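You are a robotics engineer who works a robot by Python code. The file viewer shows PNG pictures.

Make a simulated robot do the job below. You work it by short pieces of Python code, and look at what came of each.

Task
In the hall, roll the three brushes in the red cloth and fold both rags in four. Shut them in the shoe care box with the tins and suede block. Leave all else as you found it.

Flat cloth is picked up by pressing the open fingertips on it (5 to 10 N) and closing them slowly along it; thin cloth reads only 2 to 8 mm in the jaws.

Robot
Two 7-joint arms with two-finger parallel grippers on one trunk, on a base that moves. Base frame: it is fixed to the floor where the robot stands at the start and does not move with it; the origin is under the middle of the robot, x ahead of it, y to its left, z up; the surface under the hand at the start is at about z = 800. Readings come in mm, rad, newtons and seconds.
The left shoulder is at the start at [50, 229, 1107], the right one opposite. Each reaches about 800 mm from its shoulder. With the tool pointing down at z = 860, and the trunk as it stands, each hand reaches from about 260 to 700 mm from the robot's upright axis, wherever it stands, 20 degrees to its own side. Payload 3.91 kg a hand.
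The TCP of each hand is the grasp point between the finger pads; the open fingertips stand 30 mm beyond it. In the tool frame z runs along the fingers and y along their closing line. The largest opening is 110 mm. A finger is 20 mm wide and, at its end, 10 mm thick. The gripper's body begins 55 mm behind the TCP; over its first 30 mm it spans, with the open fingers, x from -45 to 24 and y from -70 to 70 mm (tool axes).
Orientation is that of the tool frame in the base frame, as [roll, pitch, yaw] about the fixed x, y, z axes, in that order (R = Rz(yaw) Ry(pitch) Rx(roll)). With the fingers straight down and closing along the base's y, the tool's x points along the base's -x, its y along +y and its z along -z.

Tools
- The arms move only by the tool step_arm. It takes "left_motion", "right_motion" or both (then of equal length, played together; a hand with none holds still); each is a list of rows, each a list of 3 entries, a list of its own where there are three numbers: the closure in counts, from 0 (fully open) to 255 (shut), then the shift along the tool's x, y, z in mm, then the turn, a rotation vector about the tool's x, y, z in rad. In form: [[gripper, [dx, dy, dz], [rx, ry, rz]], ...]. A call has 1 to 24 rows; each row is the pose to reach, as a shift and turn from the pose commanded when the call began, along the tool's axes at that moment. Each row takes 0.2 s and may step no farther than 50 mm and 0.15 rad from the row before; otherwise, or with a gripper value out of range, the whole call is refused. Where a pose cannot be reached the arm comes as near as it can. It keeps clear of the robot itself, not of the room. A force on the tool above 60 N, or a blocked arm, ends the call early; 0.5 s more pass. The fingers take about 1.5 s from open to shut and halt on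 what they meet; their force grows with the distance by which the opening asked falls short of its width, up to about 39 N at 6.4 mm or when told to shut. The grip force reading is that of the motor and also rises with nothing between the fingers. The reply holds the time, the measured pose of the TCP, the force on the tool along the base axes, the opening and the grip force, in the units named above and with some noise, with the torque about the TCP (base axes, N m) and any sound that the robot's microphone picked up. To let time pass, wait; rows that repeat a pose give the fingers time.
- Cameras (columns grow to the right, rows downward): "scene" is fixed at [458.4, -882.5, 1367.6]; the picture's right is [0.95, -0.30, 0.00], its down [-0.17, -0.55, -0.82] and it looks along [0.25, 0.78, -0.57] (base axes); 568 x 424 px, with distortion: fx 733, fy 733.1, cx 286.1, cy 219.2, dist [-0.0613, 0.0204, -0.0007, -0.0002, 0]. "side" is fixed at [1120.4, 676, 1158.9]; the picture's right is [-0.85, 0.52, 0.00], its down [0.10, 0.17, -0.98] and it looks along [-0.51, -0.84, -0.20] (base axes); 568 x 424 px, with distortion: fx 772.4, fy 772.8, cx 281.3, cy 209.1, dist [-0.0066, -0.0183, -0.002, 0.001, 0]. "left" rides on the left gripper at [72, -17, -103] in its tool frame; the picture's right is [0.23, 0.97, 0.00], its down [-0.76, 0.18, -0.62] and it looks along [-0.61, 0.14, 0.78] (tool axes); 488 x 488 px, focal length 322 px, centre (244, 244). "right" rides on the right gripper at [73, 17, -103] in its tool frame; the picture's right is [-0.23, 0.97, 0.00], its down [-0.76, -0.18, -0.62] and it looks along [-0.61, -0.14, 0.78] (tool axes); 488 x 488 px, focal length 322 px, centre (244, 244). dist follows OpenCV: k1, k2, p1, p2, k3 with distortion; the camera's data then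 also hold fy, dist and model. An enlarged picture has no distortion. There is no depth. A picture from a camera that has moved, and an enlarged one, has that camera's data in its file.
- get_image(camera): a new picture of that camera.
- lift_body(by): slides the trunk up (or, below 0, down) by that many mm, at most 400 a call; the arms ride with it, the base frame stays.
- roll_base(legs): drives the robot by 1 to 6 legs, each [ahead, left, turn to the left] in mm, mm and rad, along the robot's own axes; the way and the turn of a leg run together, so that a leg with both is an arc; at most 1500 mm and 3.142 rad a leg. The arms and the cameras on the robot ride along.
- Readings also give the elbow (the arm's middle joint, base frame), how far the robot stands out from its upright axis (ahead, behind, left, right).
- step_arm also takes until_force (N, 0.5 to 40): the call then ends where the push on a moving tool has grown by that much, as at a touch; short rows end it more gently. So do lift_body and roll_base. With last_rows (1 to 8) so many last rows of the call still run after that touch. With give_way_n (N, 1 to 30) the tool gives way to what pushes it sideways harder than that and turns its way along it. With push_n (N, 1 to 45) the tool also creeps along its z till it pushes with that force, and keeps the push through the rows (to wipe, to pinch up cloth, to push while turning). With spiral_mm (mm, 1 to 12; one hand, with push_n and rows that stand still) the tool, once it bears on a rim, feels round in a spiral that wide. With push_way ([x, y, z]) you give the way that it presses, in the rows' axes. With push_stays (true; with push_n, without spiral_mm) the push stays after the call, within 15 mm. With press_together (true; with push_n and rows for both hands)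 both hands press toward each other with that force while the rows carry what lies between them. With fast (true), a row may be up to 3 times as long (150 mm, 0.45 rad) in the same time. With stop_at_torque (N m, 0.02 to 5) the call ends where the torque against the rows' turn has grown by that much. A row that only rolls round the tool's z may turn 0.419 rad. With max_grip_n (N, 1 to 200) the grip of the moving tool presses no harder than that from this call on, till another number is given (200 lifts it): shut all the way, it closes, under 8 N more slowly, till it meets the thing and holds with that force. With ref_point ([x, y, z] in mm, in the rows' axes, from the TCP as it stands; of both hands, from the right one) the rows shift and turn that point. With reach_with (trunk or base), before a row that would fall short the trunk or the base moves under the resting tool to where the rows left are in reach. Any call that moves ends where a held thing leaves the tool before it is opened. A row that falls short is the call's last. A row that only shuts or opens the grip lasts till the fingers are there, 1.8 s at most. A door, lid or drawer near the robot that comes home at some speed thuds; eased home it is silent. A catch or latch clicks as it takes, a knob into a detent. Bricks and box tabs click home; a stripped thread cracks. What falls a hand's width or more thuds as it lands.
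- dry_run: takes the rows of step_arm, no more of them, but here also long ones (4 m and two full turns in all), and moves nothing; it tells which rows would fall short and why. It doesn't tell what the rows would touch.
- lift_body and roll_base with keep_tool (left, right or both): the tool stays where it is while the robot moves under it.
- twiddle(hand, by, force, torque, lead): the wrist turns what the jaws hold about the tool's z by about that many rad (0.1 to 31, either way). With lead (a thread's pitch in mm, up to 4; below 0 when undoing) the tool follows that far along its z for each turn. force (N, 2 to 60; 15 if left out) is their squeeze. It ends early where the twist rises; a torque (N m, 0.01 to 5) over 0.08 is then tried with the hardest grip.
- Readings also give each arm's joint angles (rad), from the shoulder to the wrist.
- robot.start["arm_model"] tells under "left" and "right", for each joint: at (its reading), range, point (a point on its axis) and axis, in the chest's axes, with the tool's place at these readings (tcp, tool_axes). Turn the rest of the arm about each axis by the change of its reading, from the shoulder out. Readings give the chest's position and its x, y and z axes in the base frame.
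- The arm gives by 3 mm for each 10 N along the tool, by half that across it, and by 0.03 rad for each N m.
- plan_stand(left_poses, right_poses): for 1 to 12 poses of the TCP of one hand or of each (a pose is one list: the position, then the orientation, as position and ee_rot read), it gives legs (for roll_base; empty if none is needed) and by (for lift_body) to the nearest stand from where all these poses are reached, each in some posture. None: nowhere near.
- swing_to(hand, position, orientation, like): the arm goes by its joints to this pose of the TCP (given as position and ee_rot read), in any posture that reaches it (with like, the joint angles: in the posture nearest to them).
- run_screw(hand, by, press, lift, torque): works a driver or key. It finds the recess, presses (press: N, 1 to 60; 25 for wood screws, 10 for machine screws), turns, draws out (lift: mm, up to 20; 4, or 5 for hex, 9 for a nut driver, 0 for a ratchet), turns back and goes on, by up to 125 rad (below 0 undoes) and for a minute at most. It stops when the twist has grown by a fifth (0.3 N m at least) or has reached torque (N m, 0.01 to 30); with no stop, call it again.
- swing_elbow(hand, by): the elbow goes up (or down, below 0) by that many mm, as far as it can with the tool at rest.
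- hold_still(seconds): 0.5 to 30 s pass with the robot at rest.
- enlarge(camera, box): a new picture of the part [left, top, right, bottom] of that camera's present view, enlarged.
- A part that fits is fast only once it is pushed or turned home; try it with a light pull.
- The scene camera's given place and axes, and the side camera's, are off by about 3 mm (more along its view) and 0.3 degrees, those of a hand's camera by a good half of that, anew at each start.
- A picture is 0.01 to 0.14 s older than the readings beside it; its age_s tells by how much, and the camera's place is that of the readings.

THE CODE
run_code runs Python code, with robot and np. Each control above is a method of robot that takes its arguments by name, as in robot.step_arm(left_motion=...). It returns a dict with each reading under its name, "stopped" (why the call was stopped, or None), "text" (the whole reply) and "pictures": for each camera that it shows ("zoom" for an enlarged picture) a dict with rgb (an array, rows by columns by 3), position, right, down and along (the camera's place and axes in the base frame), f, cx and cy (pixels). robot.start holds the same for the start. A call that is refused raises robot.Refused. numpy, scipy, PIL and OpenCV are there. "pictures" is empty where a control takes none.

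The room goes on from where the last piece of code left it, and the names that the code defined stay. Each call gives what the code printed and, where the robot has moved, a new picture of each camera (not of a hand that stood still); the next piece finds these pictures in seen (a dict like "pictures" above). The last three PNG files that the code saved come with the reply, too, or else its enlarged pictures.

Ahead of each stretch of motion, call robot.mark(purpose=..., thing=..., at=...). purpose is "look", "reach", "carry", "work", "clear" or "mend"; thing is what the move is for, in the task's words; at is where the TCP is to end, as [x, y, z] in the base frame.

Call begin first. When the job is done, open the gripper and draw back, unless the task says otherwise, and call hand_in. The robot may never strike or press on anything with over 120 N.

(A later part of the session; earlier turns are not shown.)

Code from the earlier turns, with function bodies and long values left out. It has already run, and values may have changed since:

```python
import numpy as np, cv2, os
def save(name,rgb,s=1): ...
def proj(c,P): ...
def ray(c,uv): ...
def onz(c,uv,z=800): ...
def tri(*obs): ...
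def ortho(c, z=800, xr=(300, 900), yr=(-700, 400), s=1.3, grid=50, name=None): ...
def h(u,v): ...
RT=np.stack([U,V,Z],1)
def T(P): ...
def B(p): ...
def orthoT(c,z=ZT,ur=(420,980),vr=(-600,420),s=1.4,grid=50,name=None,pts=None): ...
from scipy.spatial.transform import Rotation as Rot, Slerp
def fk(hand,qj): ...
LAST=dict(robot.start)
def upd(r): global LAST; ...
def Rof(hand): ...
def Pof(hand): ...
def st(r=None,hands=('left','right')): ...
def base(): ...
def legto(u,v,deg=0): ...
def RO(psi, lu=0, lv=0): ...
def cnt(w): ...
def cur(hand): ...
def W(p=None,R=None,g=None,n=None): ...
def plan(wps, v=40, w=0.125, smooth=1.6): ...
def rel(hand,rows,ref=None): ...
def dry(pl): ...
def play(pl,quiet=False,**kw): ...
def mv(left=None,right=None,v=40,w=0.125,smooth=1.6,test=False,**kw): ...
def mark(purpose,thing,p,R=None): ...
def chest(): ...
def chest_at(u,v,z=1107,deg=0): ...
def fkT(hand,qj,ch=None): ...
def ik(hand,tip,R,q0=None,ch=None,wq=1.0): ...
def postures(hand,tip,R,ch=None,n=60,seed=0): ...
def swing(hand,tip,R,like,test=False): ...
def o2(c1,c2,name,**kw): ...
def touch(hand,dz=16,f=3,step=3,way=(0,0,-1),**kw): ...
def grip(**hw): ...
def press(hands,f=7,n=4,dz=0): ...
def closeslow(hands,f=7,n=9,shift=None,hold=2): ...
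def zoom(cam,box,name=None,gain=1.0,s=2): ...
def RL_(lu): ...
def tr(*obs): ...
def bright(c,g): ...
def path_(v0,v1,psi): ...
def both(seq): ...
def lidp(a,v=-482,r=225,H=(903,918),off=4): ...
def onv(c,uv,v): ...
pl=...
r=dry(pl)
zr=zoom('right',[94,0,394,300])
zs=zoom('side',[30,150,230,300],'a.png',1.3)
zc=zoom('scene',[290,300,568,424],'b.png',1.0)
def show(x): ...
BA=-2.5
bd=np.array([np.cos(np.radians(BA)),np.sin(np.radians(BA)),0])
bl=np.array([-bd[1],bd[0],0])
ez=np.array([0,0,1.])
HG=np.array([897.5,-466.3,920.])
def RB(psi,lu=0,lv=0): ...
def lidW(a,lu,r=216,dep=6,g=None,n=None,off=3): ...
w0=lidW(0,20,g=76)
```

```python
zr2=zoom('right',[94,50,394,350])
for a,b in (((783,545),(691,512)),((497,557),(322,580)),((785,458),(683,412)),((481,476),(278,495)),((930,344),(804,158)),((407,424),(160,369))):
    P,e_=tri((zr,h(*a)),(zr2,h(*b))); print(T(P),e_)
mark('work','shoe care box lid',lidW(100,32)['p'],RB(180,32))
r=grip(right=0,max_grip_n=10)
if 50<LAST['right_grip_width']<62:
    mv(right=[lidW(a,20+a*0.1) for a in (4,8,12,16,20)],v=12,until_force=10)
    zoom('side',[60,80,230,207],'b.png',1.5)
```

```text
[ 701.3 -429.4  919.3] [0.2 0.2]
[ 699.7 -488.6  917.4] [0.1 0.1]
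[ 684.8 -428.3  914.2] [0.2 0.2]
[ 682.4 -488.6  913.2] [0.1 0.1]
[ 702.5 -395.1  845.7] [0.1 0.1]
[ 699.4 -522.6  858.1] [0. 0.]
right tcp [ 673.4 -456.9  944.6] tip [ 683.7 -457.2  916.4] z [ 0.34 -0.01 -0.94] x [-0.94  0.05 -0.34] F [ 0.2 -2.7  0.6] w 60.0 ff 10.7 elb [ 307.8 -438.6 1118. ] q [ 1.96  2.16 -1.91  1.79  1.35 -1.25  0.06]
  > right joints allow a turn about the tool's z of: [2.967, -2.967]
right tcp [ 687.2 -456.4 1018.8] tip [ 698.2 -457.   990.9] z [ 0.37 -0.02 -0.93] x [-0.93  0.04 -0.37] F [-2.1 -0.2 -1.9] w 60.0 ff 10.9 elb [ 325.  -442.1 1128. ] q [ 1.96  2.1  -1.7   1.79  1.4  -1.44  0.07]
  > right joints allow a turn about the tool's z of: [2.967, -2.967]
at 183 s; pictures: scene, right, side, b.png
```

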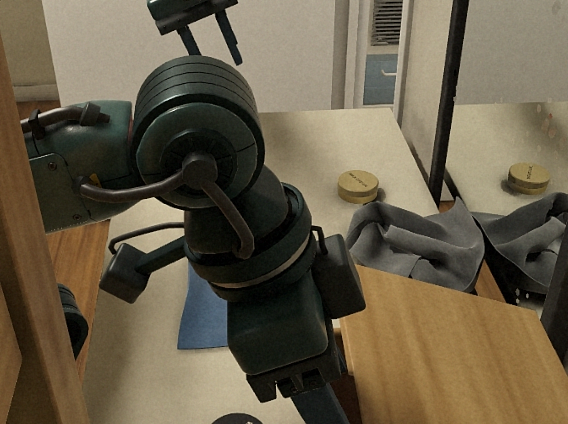

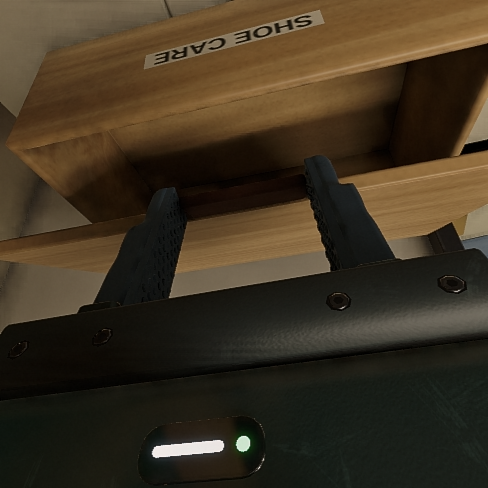

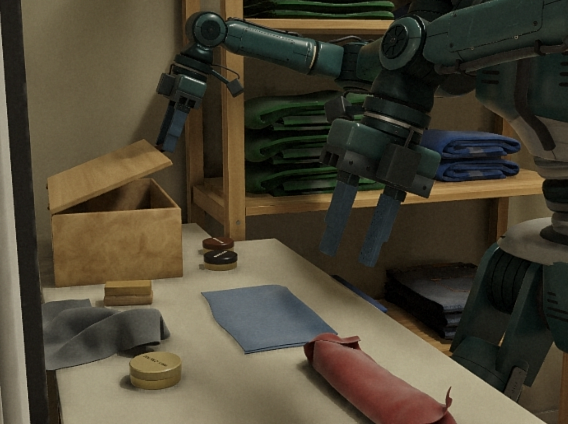

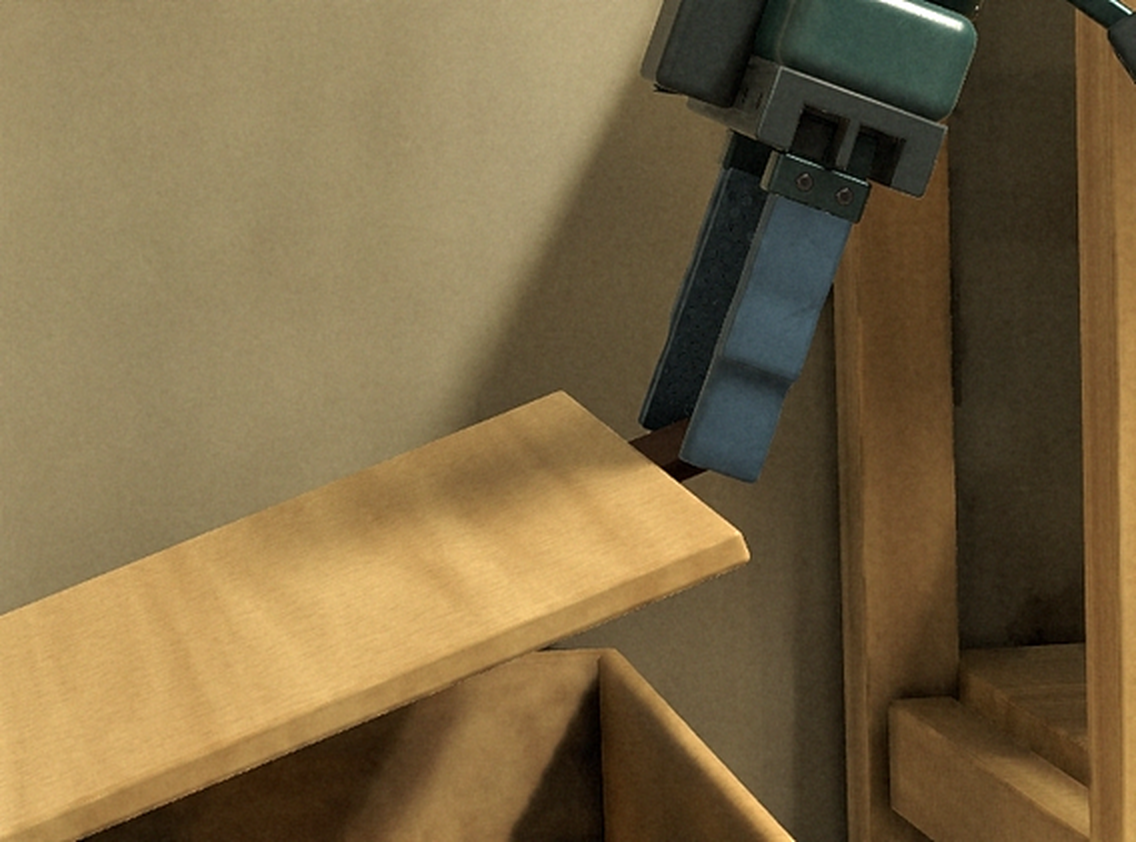

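```python
z1=zoom('right',[150,110,350,310],'a.png',2.2)
z2=zoom('side',[140,120,200,165],'b.png',1.8)
z3=zoom('scene',[280,350,380,424],'c.png',1.5)
p,R=cur('right'); print(p)
```

```text
[ 698.18177738 -456.95176818  990.88506574]
at 183 s; pictures: a.png, b.png, c.png
```

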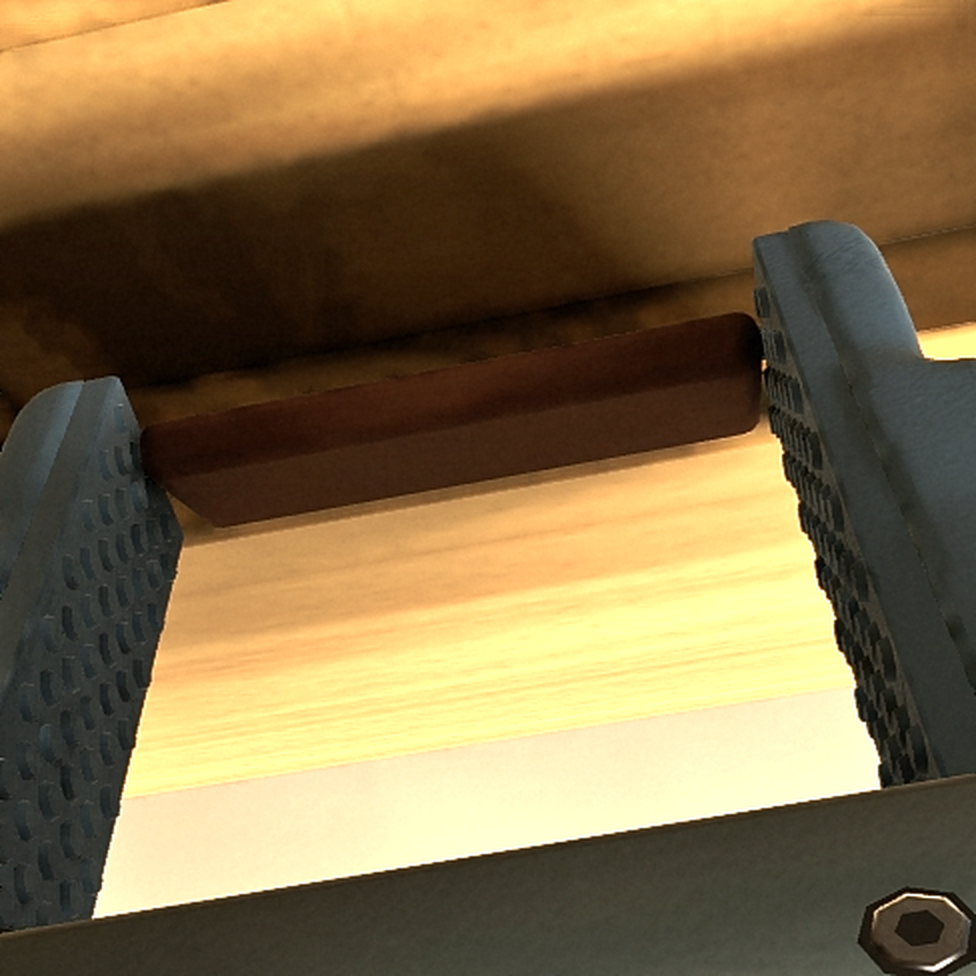

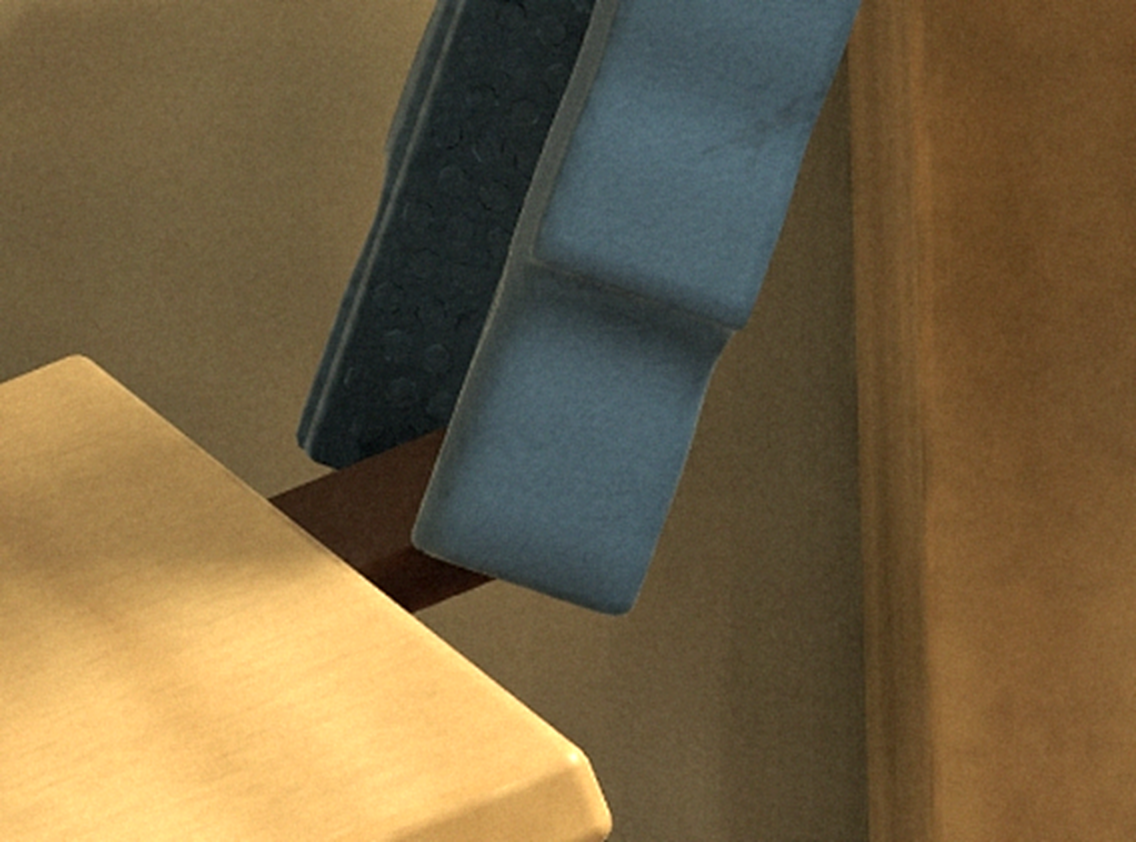

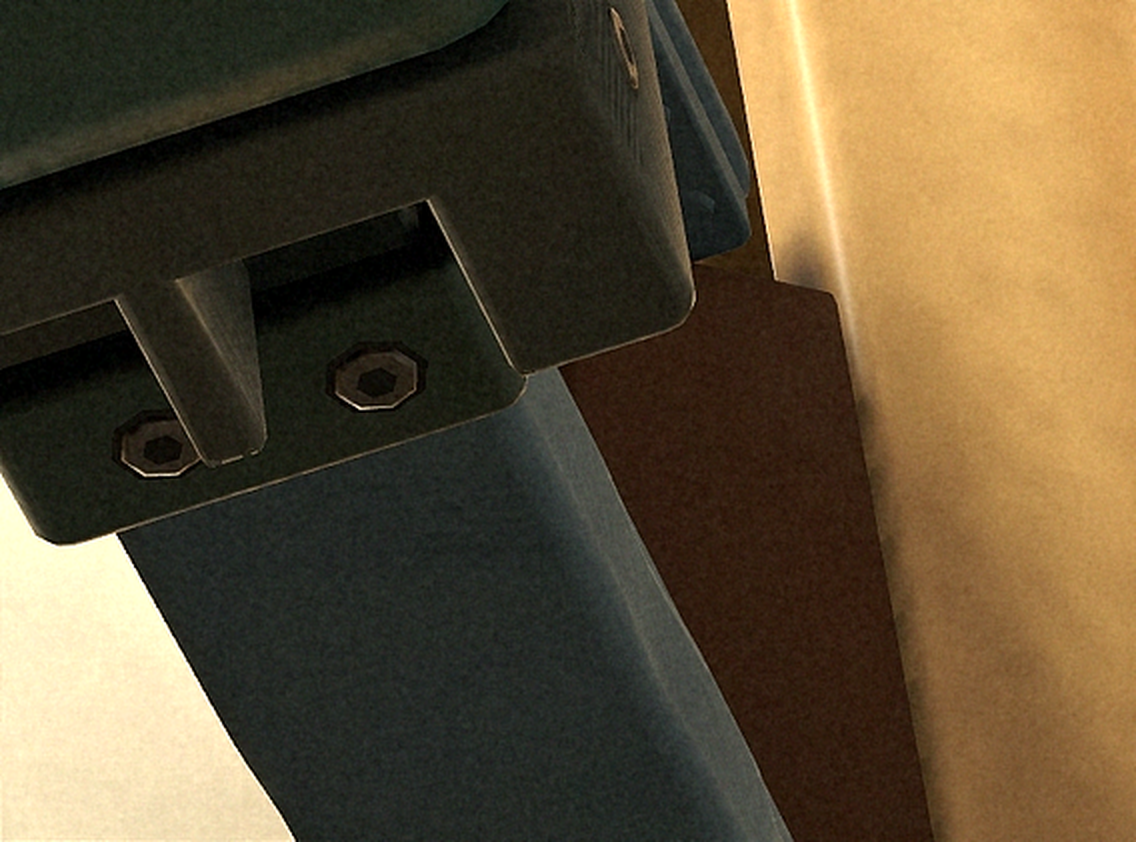

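```python
def intool(c,uv,y,hand='right'):
    p,R=cur(hand); o=R.T@(T(c['position'])-p); d=R.T@(RT.T@ray(c,uv)); P=o+d*(y-o[1])/d[1]; return P.round(1),(p+R@P).round(1)
for uv,y in (((760,372),30),((755,315),30),((755,430),30),((158,477),-30),((142,430),-30),((220,527),-30),((752,238),30),((118,376),-30),((184,540),-30)):
    print(uv,*intool(z1,h(*uv),y))
def midpt(a,b,wd=60):
    # two image points of a segment parallel to tool y with known length
    p,R=cur('right'); o=R.T@(T(z1['position'])-p); da=R.T@(RT.T@ray(z1,h(*a))); db=R.T@(RT.T@ray(z1,h(*b)))
    s=np.linalg.lstsq(np.c_[da,-db],np.array([0,wd,0.]),rcond=None)[0]; P=o+(s[0]*da+s[1]*db)/2; return P.round(1),(p+R@P).round(1)
print('tip top',midpt((762,374),(158,477))); print('tip bot',midpt((757,311),(140,430))); print('root top',midpt((757,431),(218,528))); print('finger corner',midpt((752,238),(118,376)))
```

```text
(760, 372) [-11.1  30.   14.4] [ 715.  -427.6  981.5]
(755, 315) [-3.1 30.  11.8] [ 706.6 -427.3  980.9]
(755, 430) [-28.5  30.   31.2] [ 737.3 -428.6  972.1]
(158, 477) [ -0.2 -30.   -1.4] [ 696.6 -486.9  992.4]
(142, 430) [  4.7 -30.   -0.5] [ 692.4 -486.8  989.8]
(220, 527) [-14.6 -30.   10.7] [ 714.5 -487.6  986.4]
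(752, 238) [ 8.4 30.   4.8] [ 693.4 -426.8  983.2]
(118, 376) [ 10.9 -30.   -0.9] [ 686.5 -486.5  987.9]
(184, 540) [ -7.8 -30.   -1.4] [ 703.7 -487.2  995.2]
tip top (array([-2.5, -1. ,  0.8]), array([ 700.8, -458.1,  991. ]))
tip bot (array([ 3.6, -0.7,  0.8]), array([ 695.1, -457.6,  988.8]))
root top (array([-16.9,  -1.2,  13.3]), array([ 718.7, -459. ,  984.7]))
finger corner (array([10.5, -0.4,  0.2]), array([ 688.5, -457. ,  986.8]))
at 183 s; pictures: none, as the robot has not moved
```

```python
mv(right=[lidW(a,20+a*0.1,r=216-(a-20)*0.04) for a in (28,36,44,52,60)],v=16,until_force=9)
z1=zoom('right',[150,110,350,310],'a.png',1.8)
z2=zoom('side',[80,50,180,125],'b.png',1.6)
```

```text
right tcp [ 781.4 -461.9 1130.1] tip [ 794.6 -462.4 1103.2] z [ 0.44 -0.02 -0.9 ] x [-0.9   0.04 -0.44] F [-1.1 -1.7 -1.8] w 59.8 ff 10.9 elb [ 426.6 -439.1 1171.9] q [ 1.95  1.74 -1.47  1.43  1.42 -1.57  0.04]
  > right joints allow a turn about the tool's z of: [2.967, -2.967]
at 189 s; pictures: scene, right, side, a.png, b.png
```

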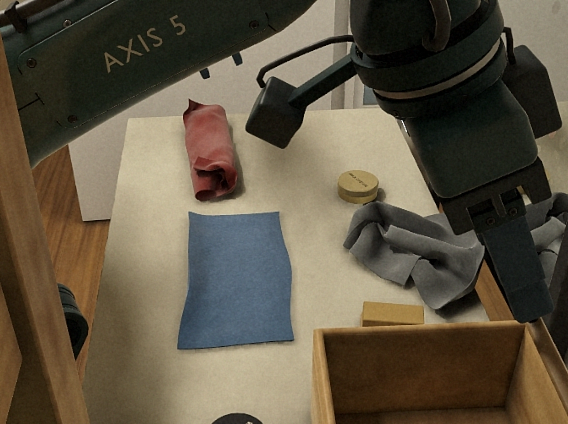

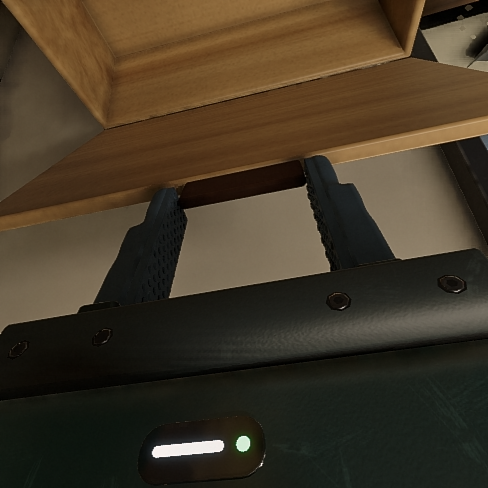

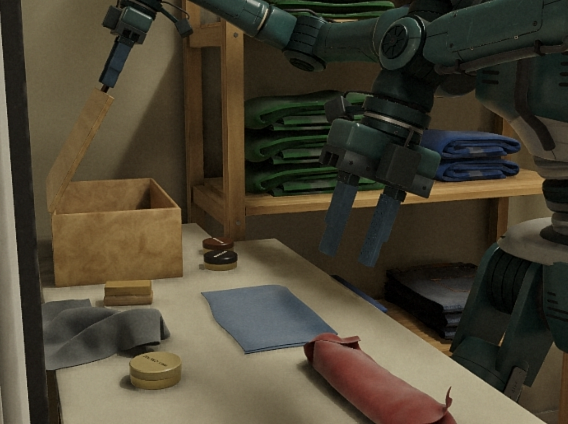

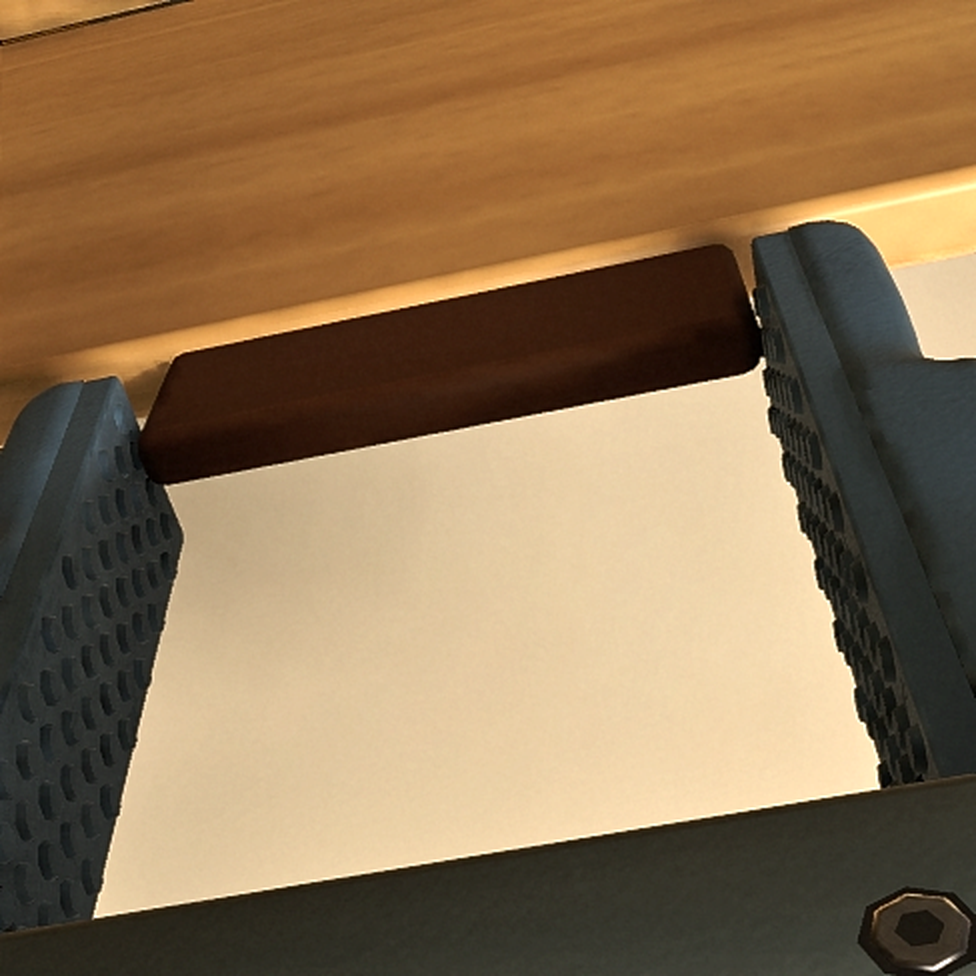

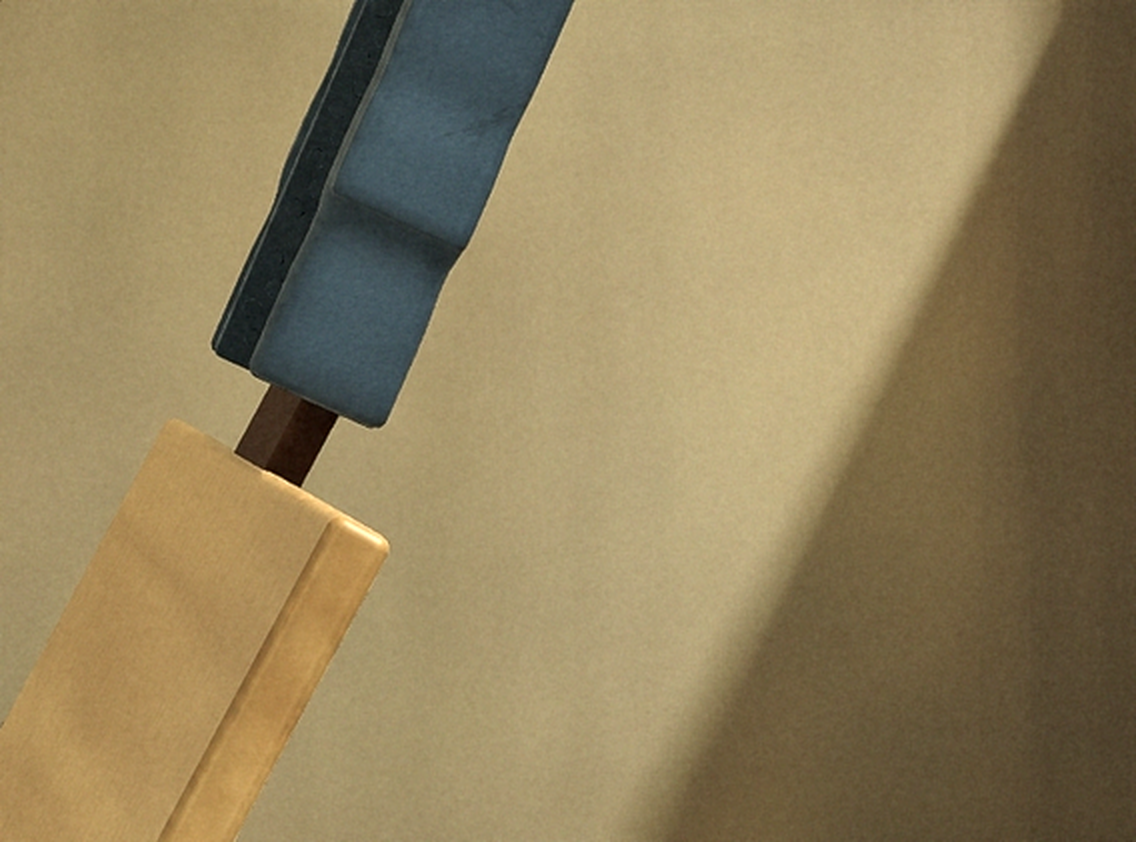

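```python
r=mv(right=[lidW(a,20+a*0.12,r=214.4-(a-60)*0.06) for a in (68,76,84,92)],v=16,until_force=14)
z1=zoom('right',[150,110,350,310],'a.png',1.5)
z2=zoom('side',[0,30,130,127],'b.png',1.6)
```

```text
right tcp [ 894.6 -467.6 1155.9] tip [ 910.2 -468.6 1130.3] z [ 0.52 -0.03 -0.85] x [-0.85  0.04 -0.52] F [-1.4 -4.9  3.2] w 60.0 ff 11.7 elb [ 521.8 -395.2 1214. ] q [ 1.98  1.38 -1.56  0.91  1.43 -1.39 -0.11]
  > right joints allow a turn about the tool's z of: [2.967, -2.793]
at 195 s; pictures: scene, right, side, a.png, b.png
```

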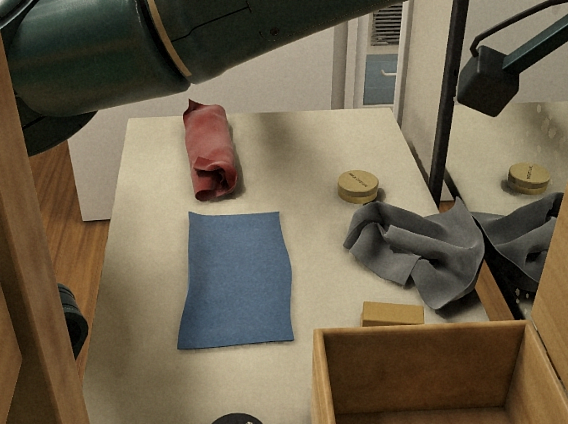

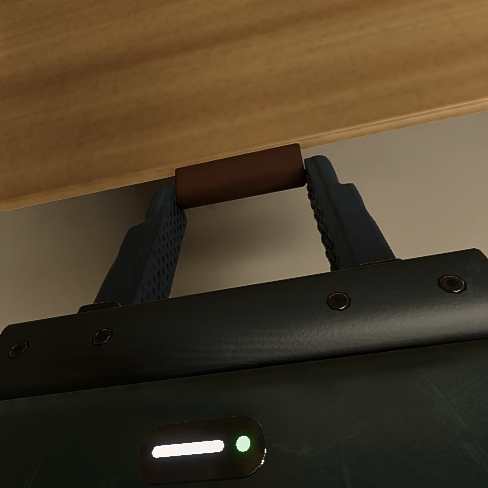

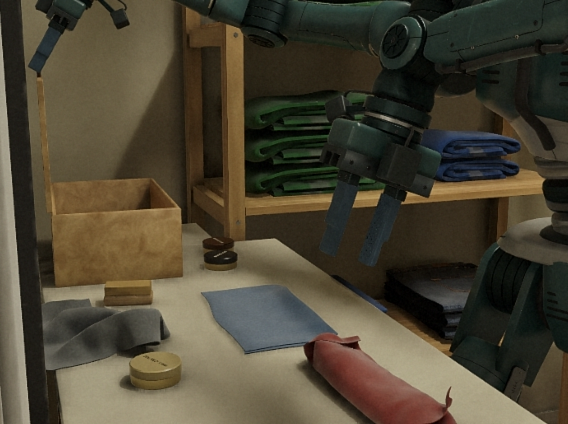

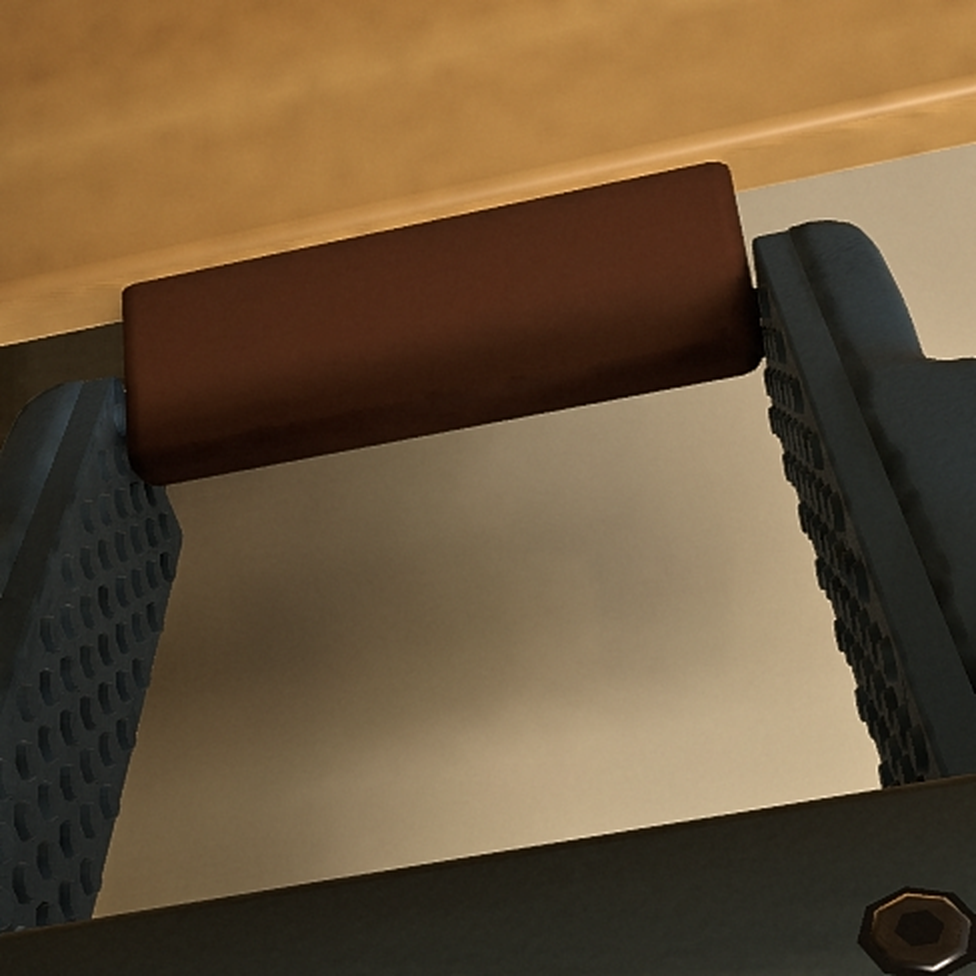

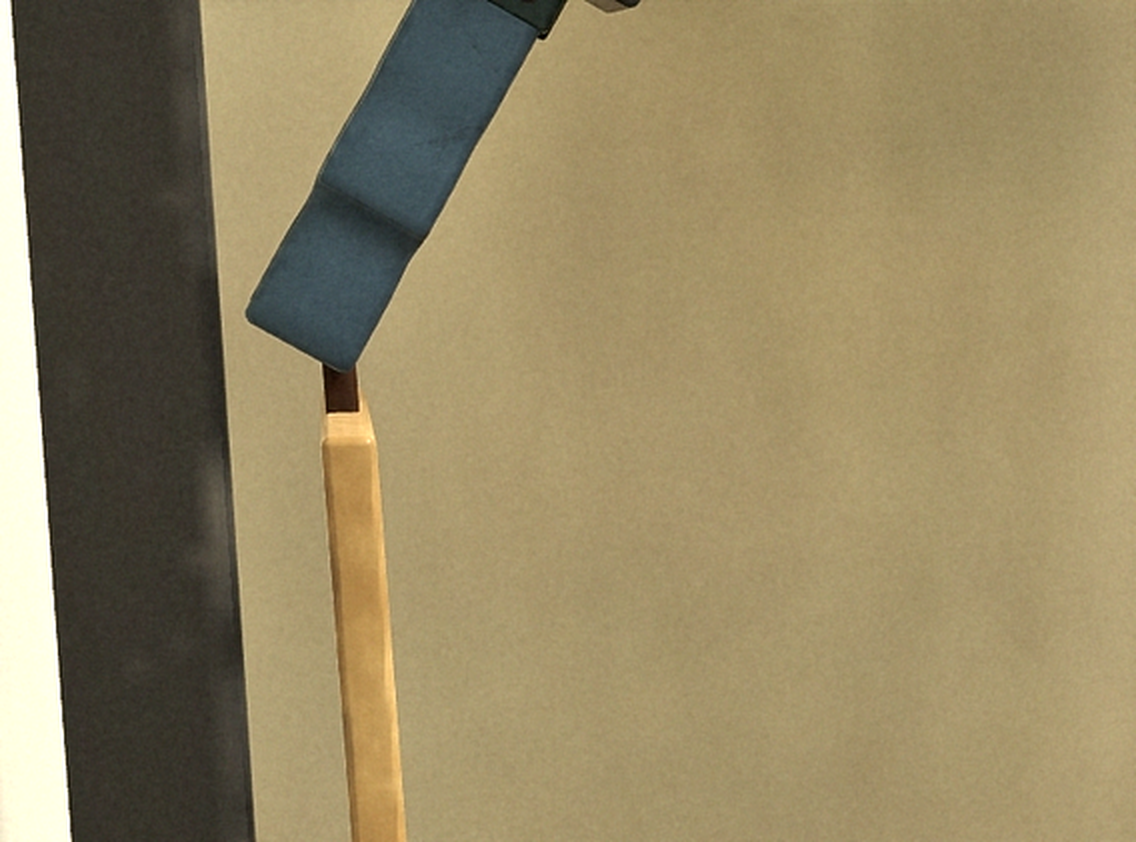

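```python
ws=[lidW(a,31+(a-92)*0.1,r=212.5) for a in (95,98,101,104,107,110)]
for w_ in ws: w_['p']=w_['p']-1.0*bl
r=mv(right=ws,v=4,smooth=0.5,until_force=2.5)
z2=zoom('side',[0,30,130,127],'b.png',1.6)
z1=zoom('right',[150,110,350,310],'a.png',1.3)
```

```text
STOPPED: stopped in row 3 (right hand): the force on the tool changed by as much as was asked; the commanded pose now lies on the row's line, as far along as the tool got
right tcp [ 898.7 -467.6 1155.5] tip [ 914.4 -468.4 1130. ] z [ 0.52 -0.03 -0.85] x [-0.85  0.04 -0.53] F [ 1.8 -1.2 -0.4] w 60.0 ff 11.6 elb [ 524.4 -393.7 1215. ] q [ 1.97  1.36 -1.55  0.88  1.44 -1.38 -0.13]
  > right joints allow a turn about the tool's z of: [3.142, -2.793]
  > stopped in row 3 (right hand): the force on the tool changed by as much as was asked; the commanded pose now lies on the row's line, as far along as the tool got
at 196 s; pictures: scene, right, side, b.png, a.png
```

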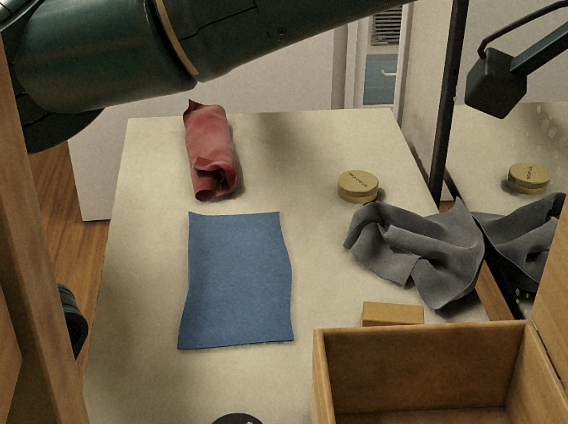

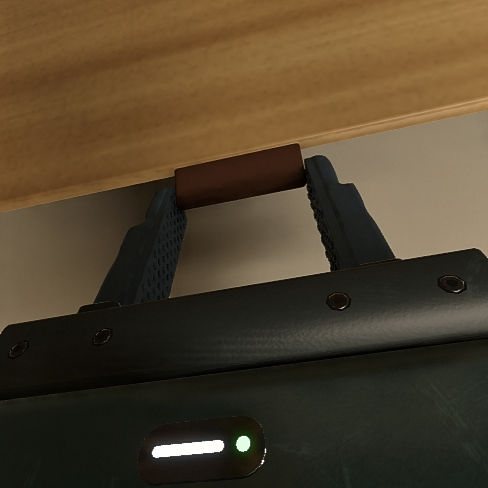

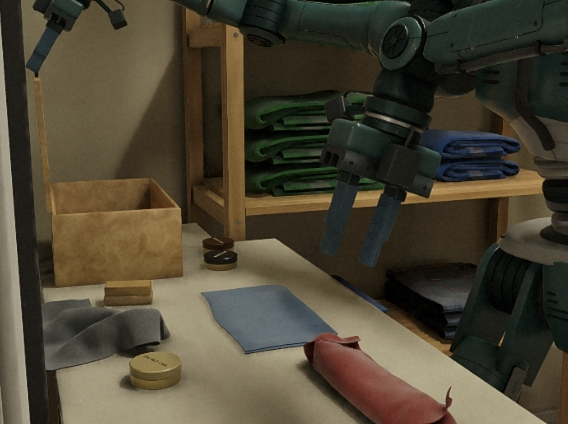

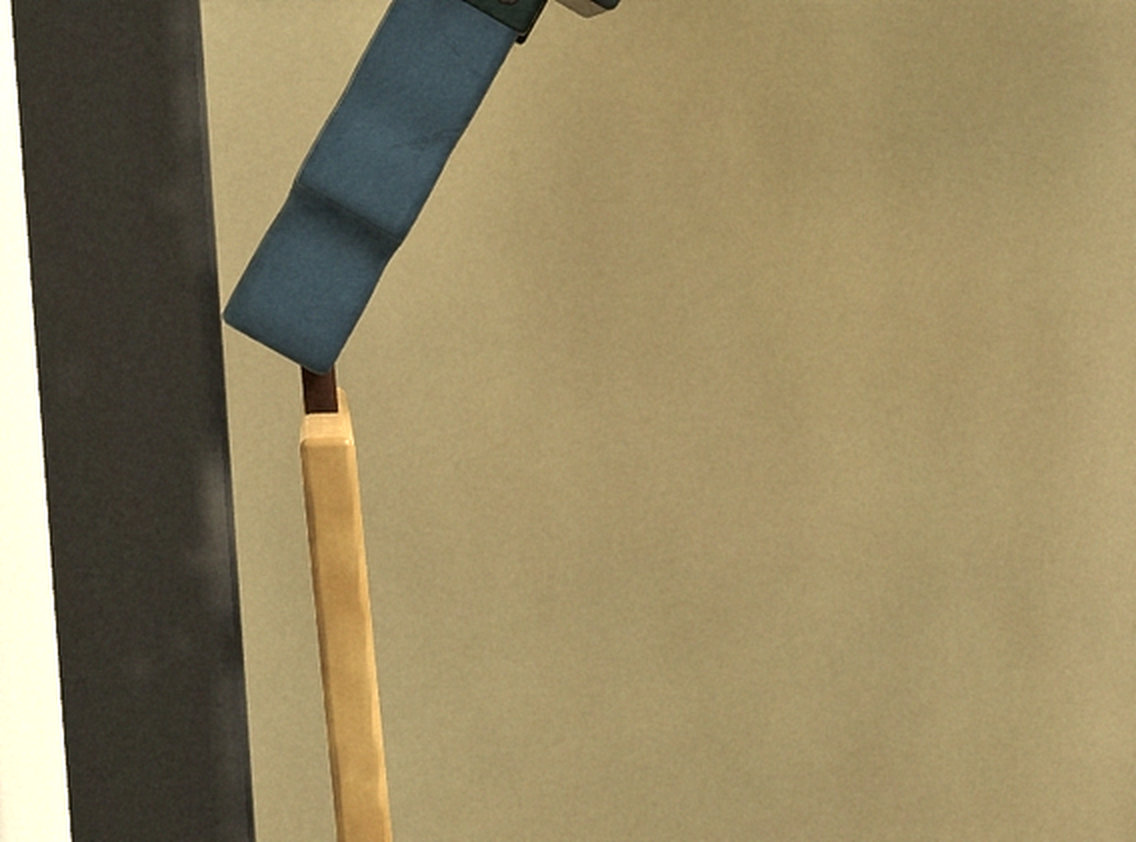

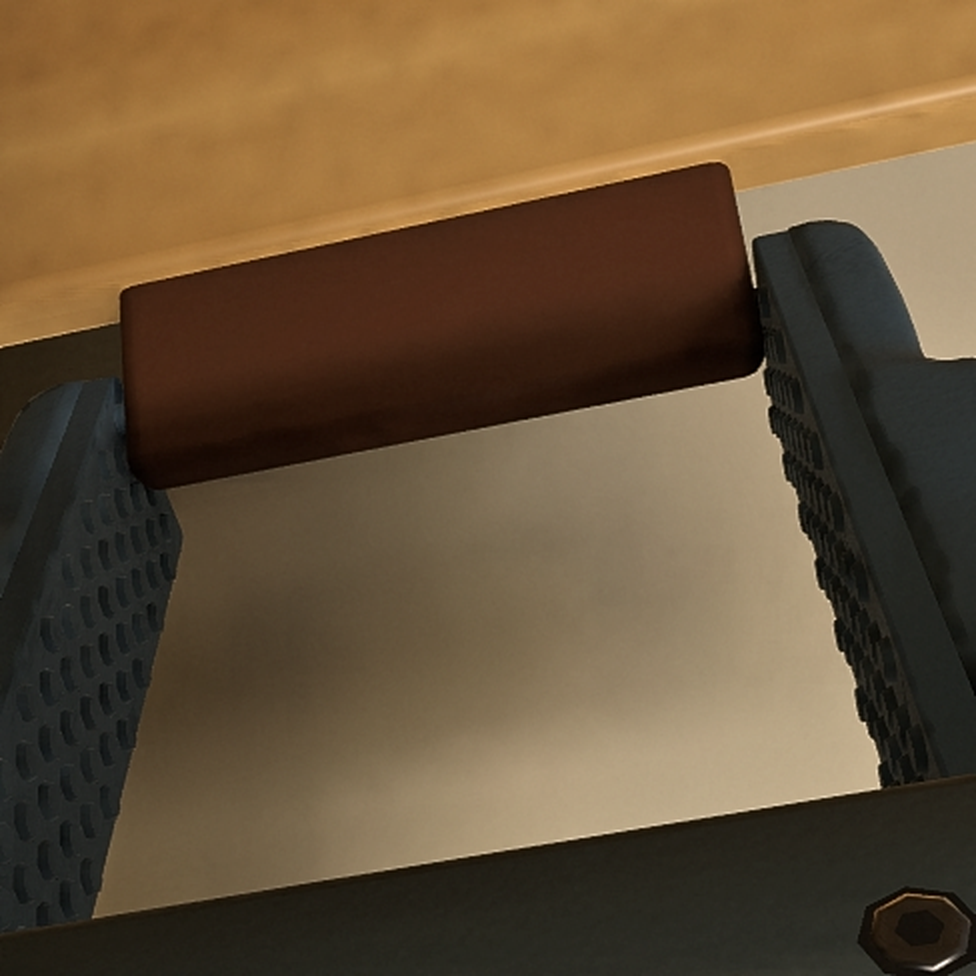

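```python
p0=cur('right')[0]; ref=lidW(93,31.1,r=212.5)['p']
ws=[lidW(a,31+(a-92)*0.1,r=212.5) for a in (96,99,102,105,108,111)]
for w_ in ws: w_['p']=w_['p']-ref+p0
r=mv(right=ws,v=4,smooth=0.5,until_force=4)
z2=zoom('scene',[400,200,568,424],'b.png',1.3)
z1=zoom('right',[100,60,400,360],'a.png',1.2)
```

```text
STOPPED: stopped in row 4 (right hand): the force on the tool changed by as much as was asked; the commanded pose now lies on the row's line, as far along as the tool got
right tcp [ 903.1 -468.  1155.5] tip [ 918.7 -468.7 1129.9] z [ 0.52 -0.02 -0.85] x [-0.85  0.04 -0.52] F [-1.4  0.3 -2.3] w 60.0 ff 11.7 elb [ 530.4 -389.2 1216.9] q [ 1.96  1.34 -1.55  0.84  1.44 -1.38 -0.14]
  > right joints allow a turn about the tool's z of: [3.142, -2.793]
  > stopped in row 4 (right hand): the force on the tool changed by as much as was asked; the commanded pose now lies on the row's line, as far along as the tool got
at 197 s; pictures: scene, right, side, b.png, a.png
```

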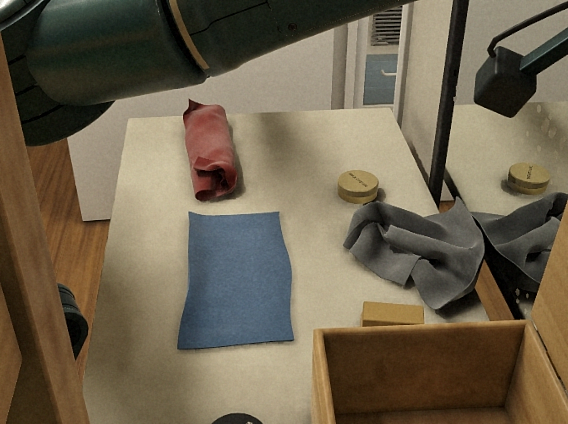

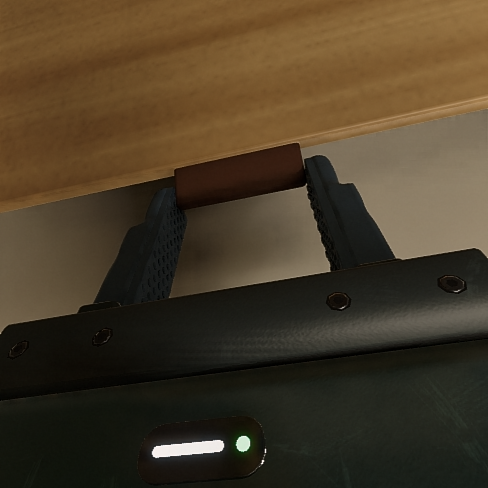

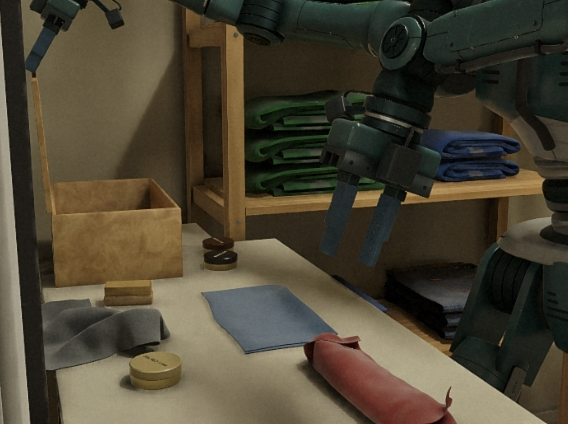

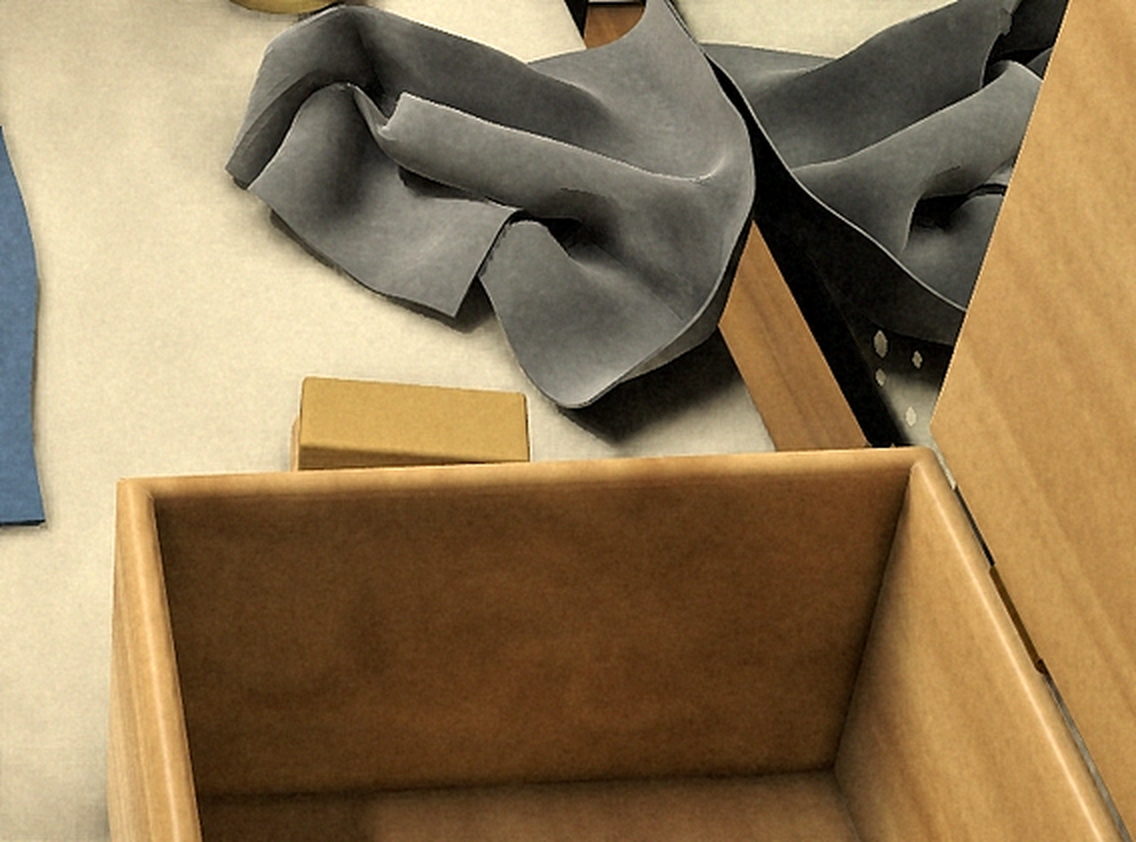

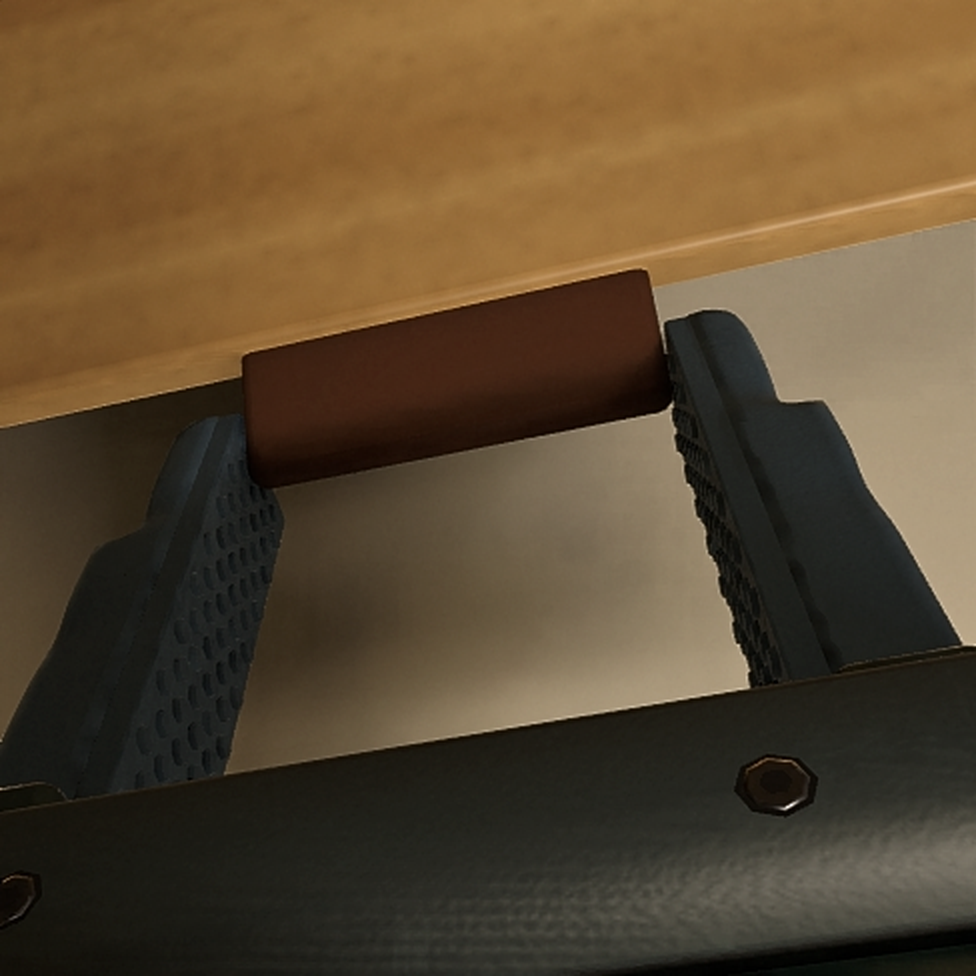

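```python
zs2=zoom('side',[30,150,230,300])
a=zs['rgb'].astype(float); b=zs2['rgb'].astype(float)
save('a.png',np.clip(np.stack([a.mean(2),b.mean(2),b.mean(2)],-1)*1.4,0,255).astype(np.uint8),2)
z2=zoom('side',[0,50,220,215],'b.png',1.5)
print(LAST['right_torque'] if 'right_torque' in LAST else [k for k in LAST])
```

```text
['stopped', 'text', 'time_s', 'left_position', 'left_ee_rot', 'left_force', 'left_wrist_torque', 'left_grip_width', 'left_finger_force', 'left_joint angles', 'left_elbow', 'right_position', 'right_ee_rot', 'right_force', 'right_wrist_torque', 'right_grip_width', 'right_finger_force', 'right_joint angles', 'right_elbow', 'trunk travel left (down, up)', 'robot x, y, heading', 'stands out', 'chest position', 'chest axes', 'pictures', 'arm_model', "left joints allow a turn about the tool's z of", "right joints allow a turn about the tool's z of", 'stopped in row 5 (left hand)', 'stopped in row 5 (right hand)', 'left_mean force', 'right_mean force', 'stopped in row 6 (right hand)', 'stopped in row 4 (right hand)', 'stopped in row 3 (right hand)', 'right hand out of reach, approached as far as the arm can']
at 197 s; pictures: a.png, b.png
```

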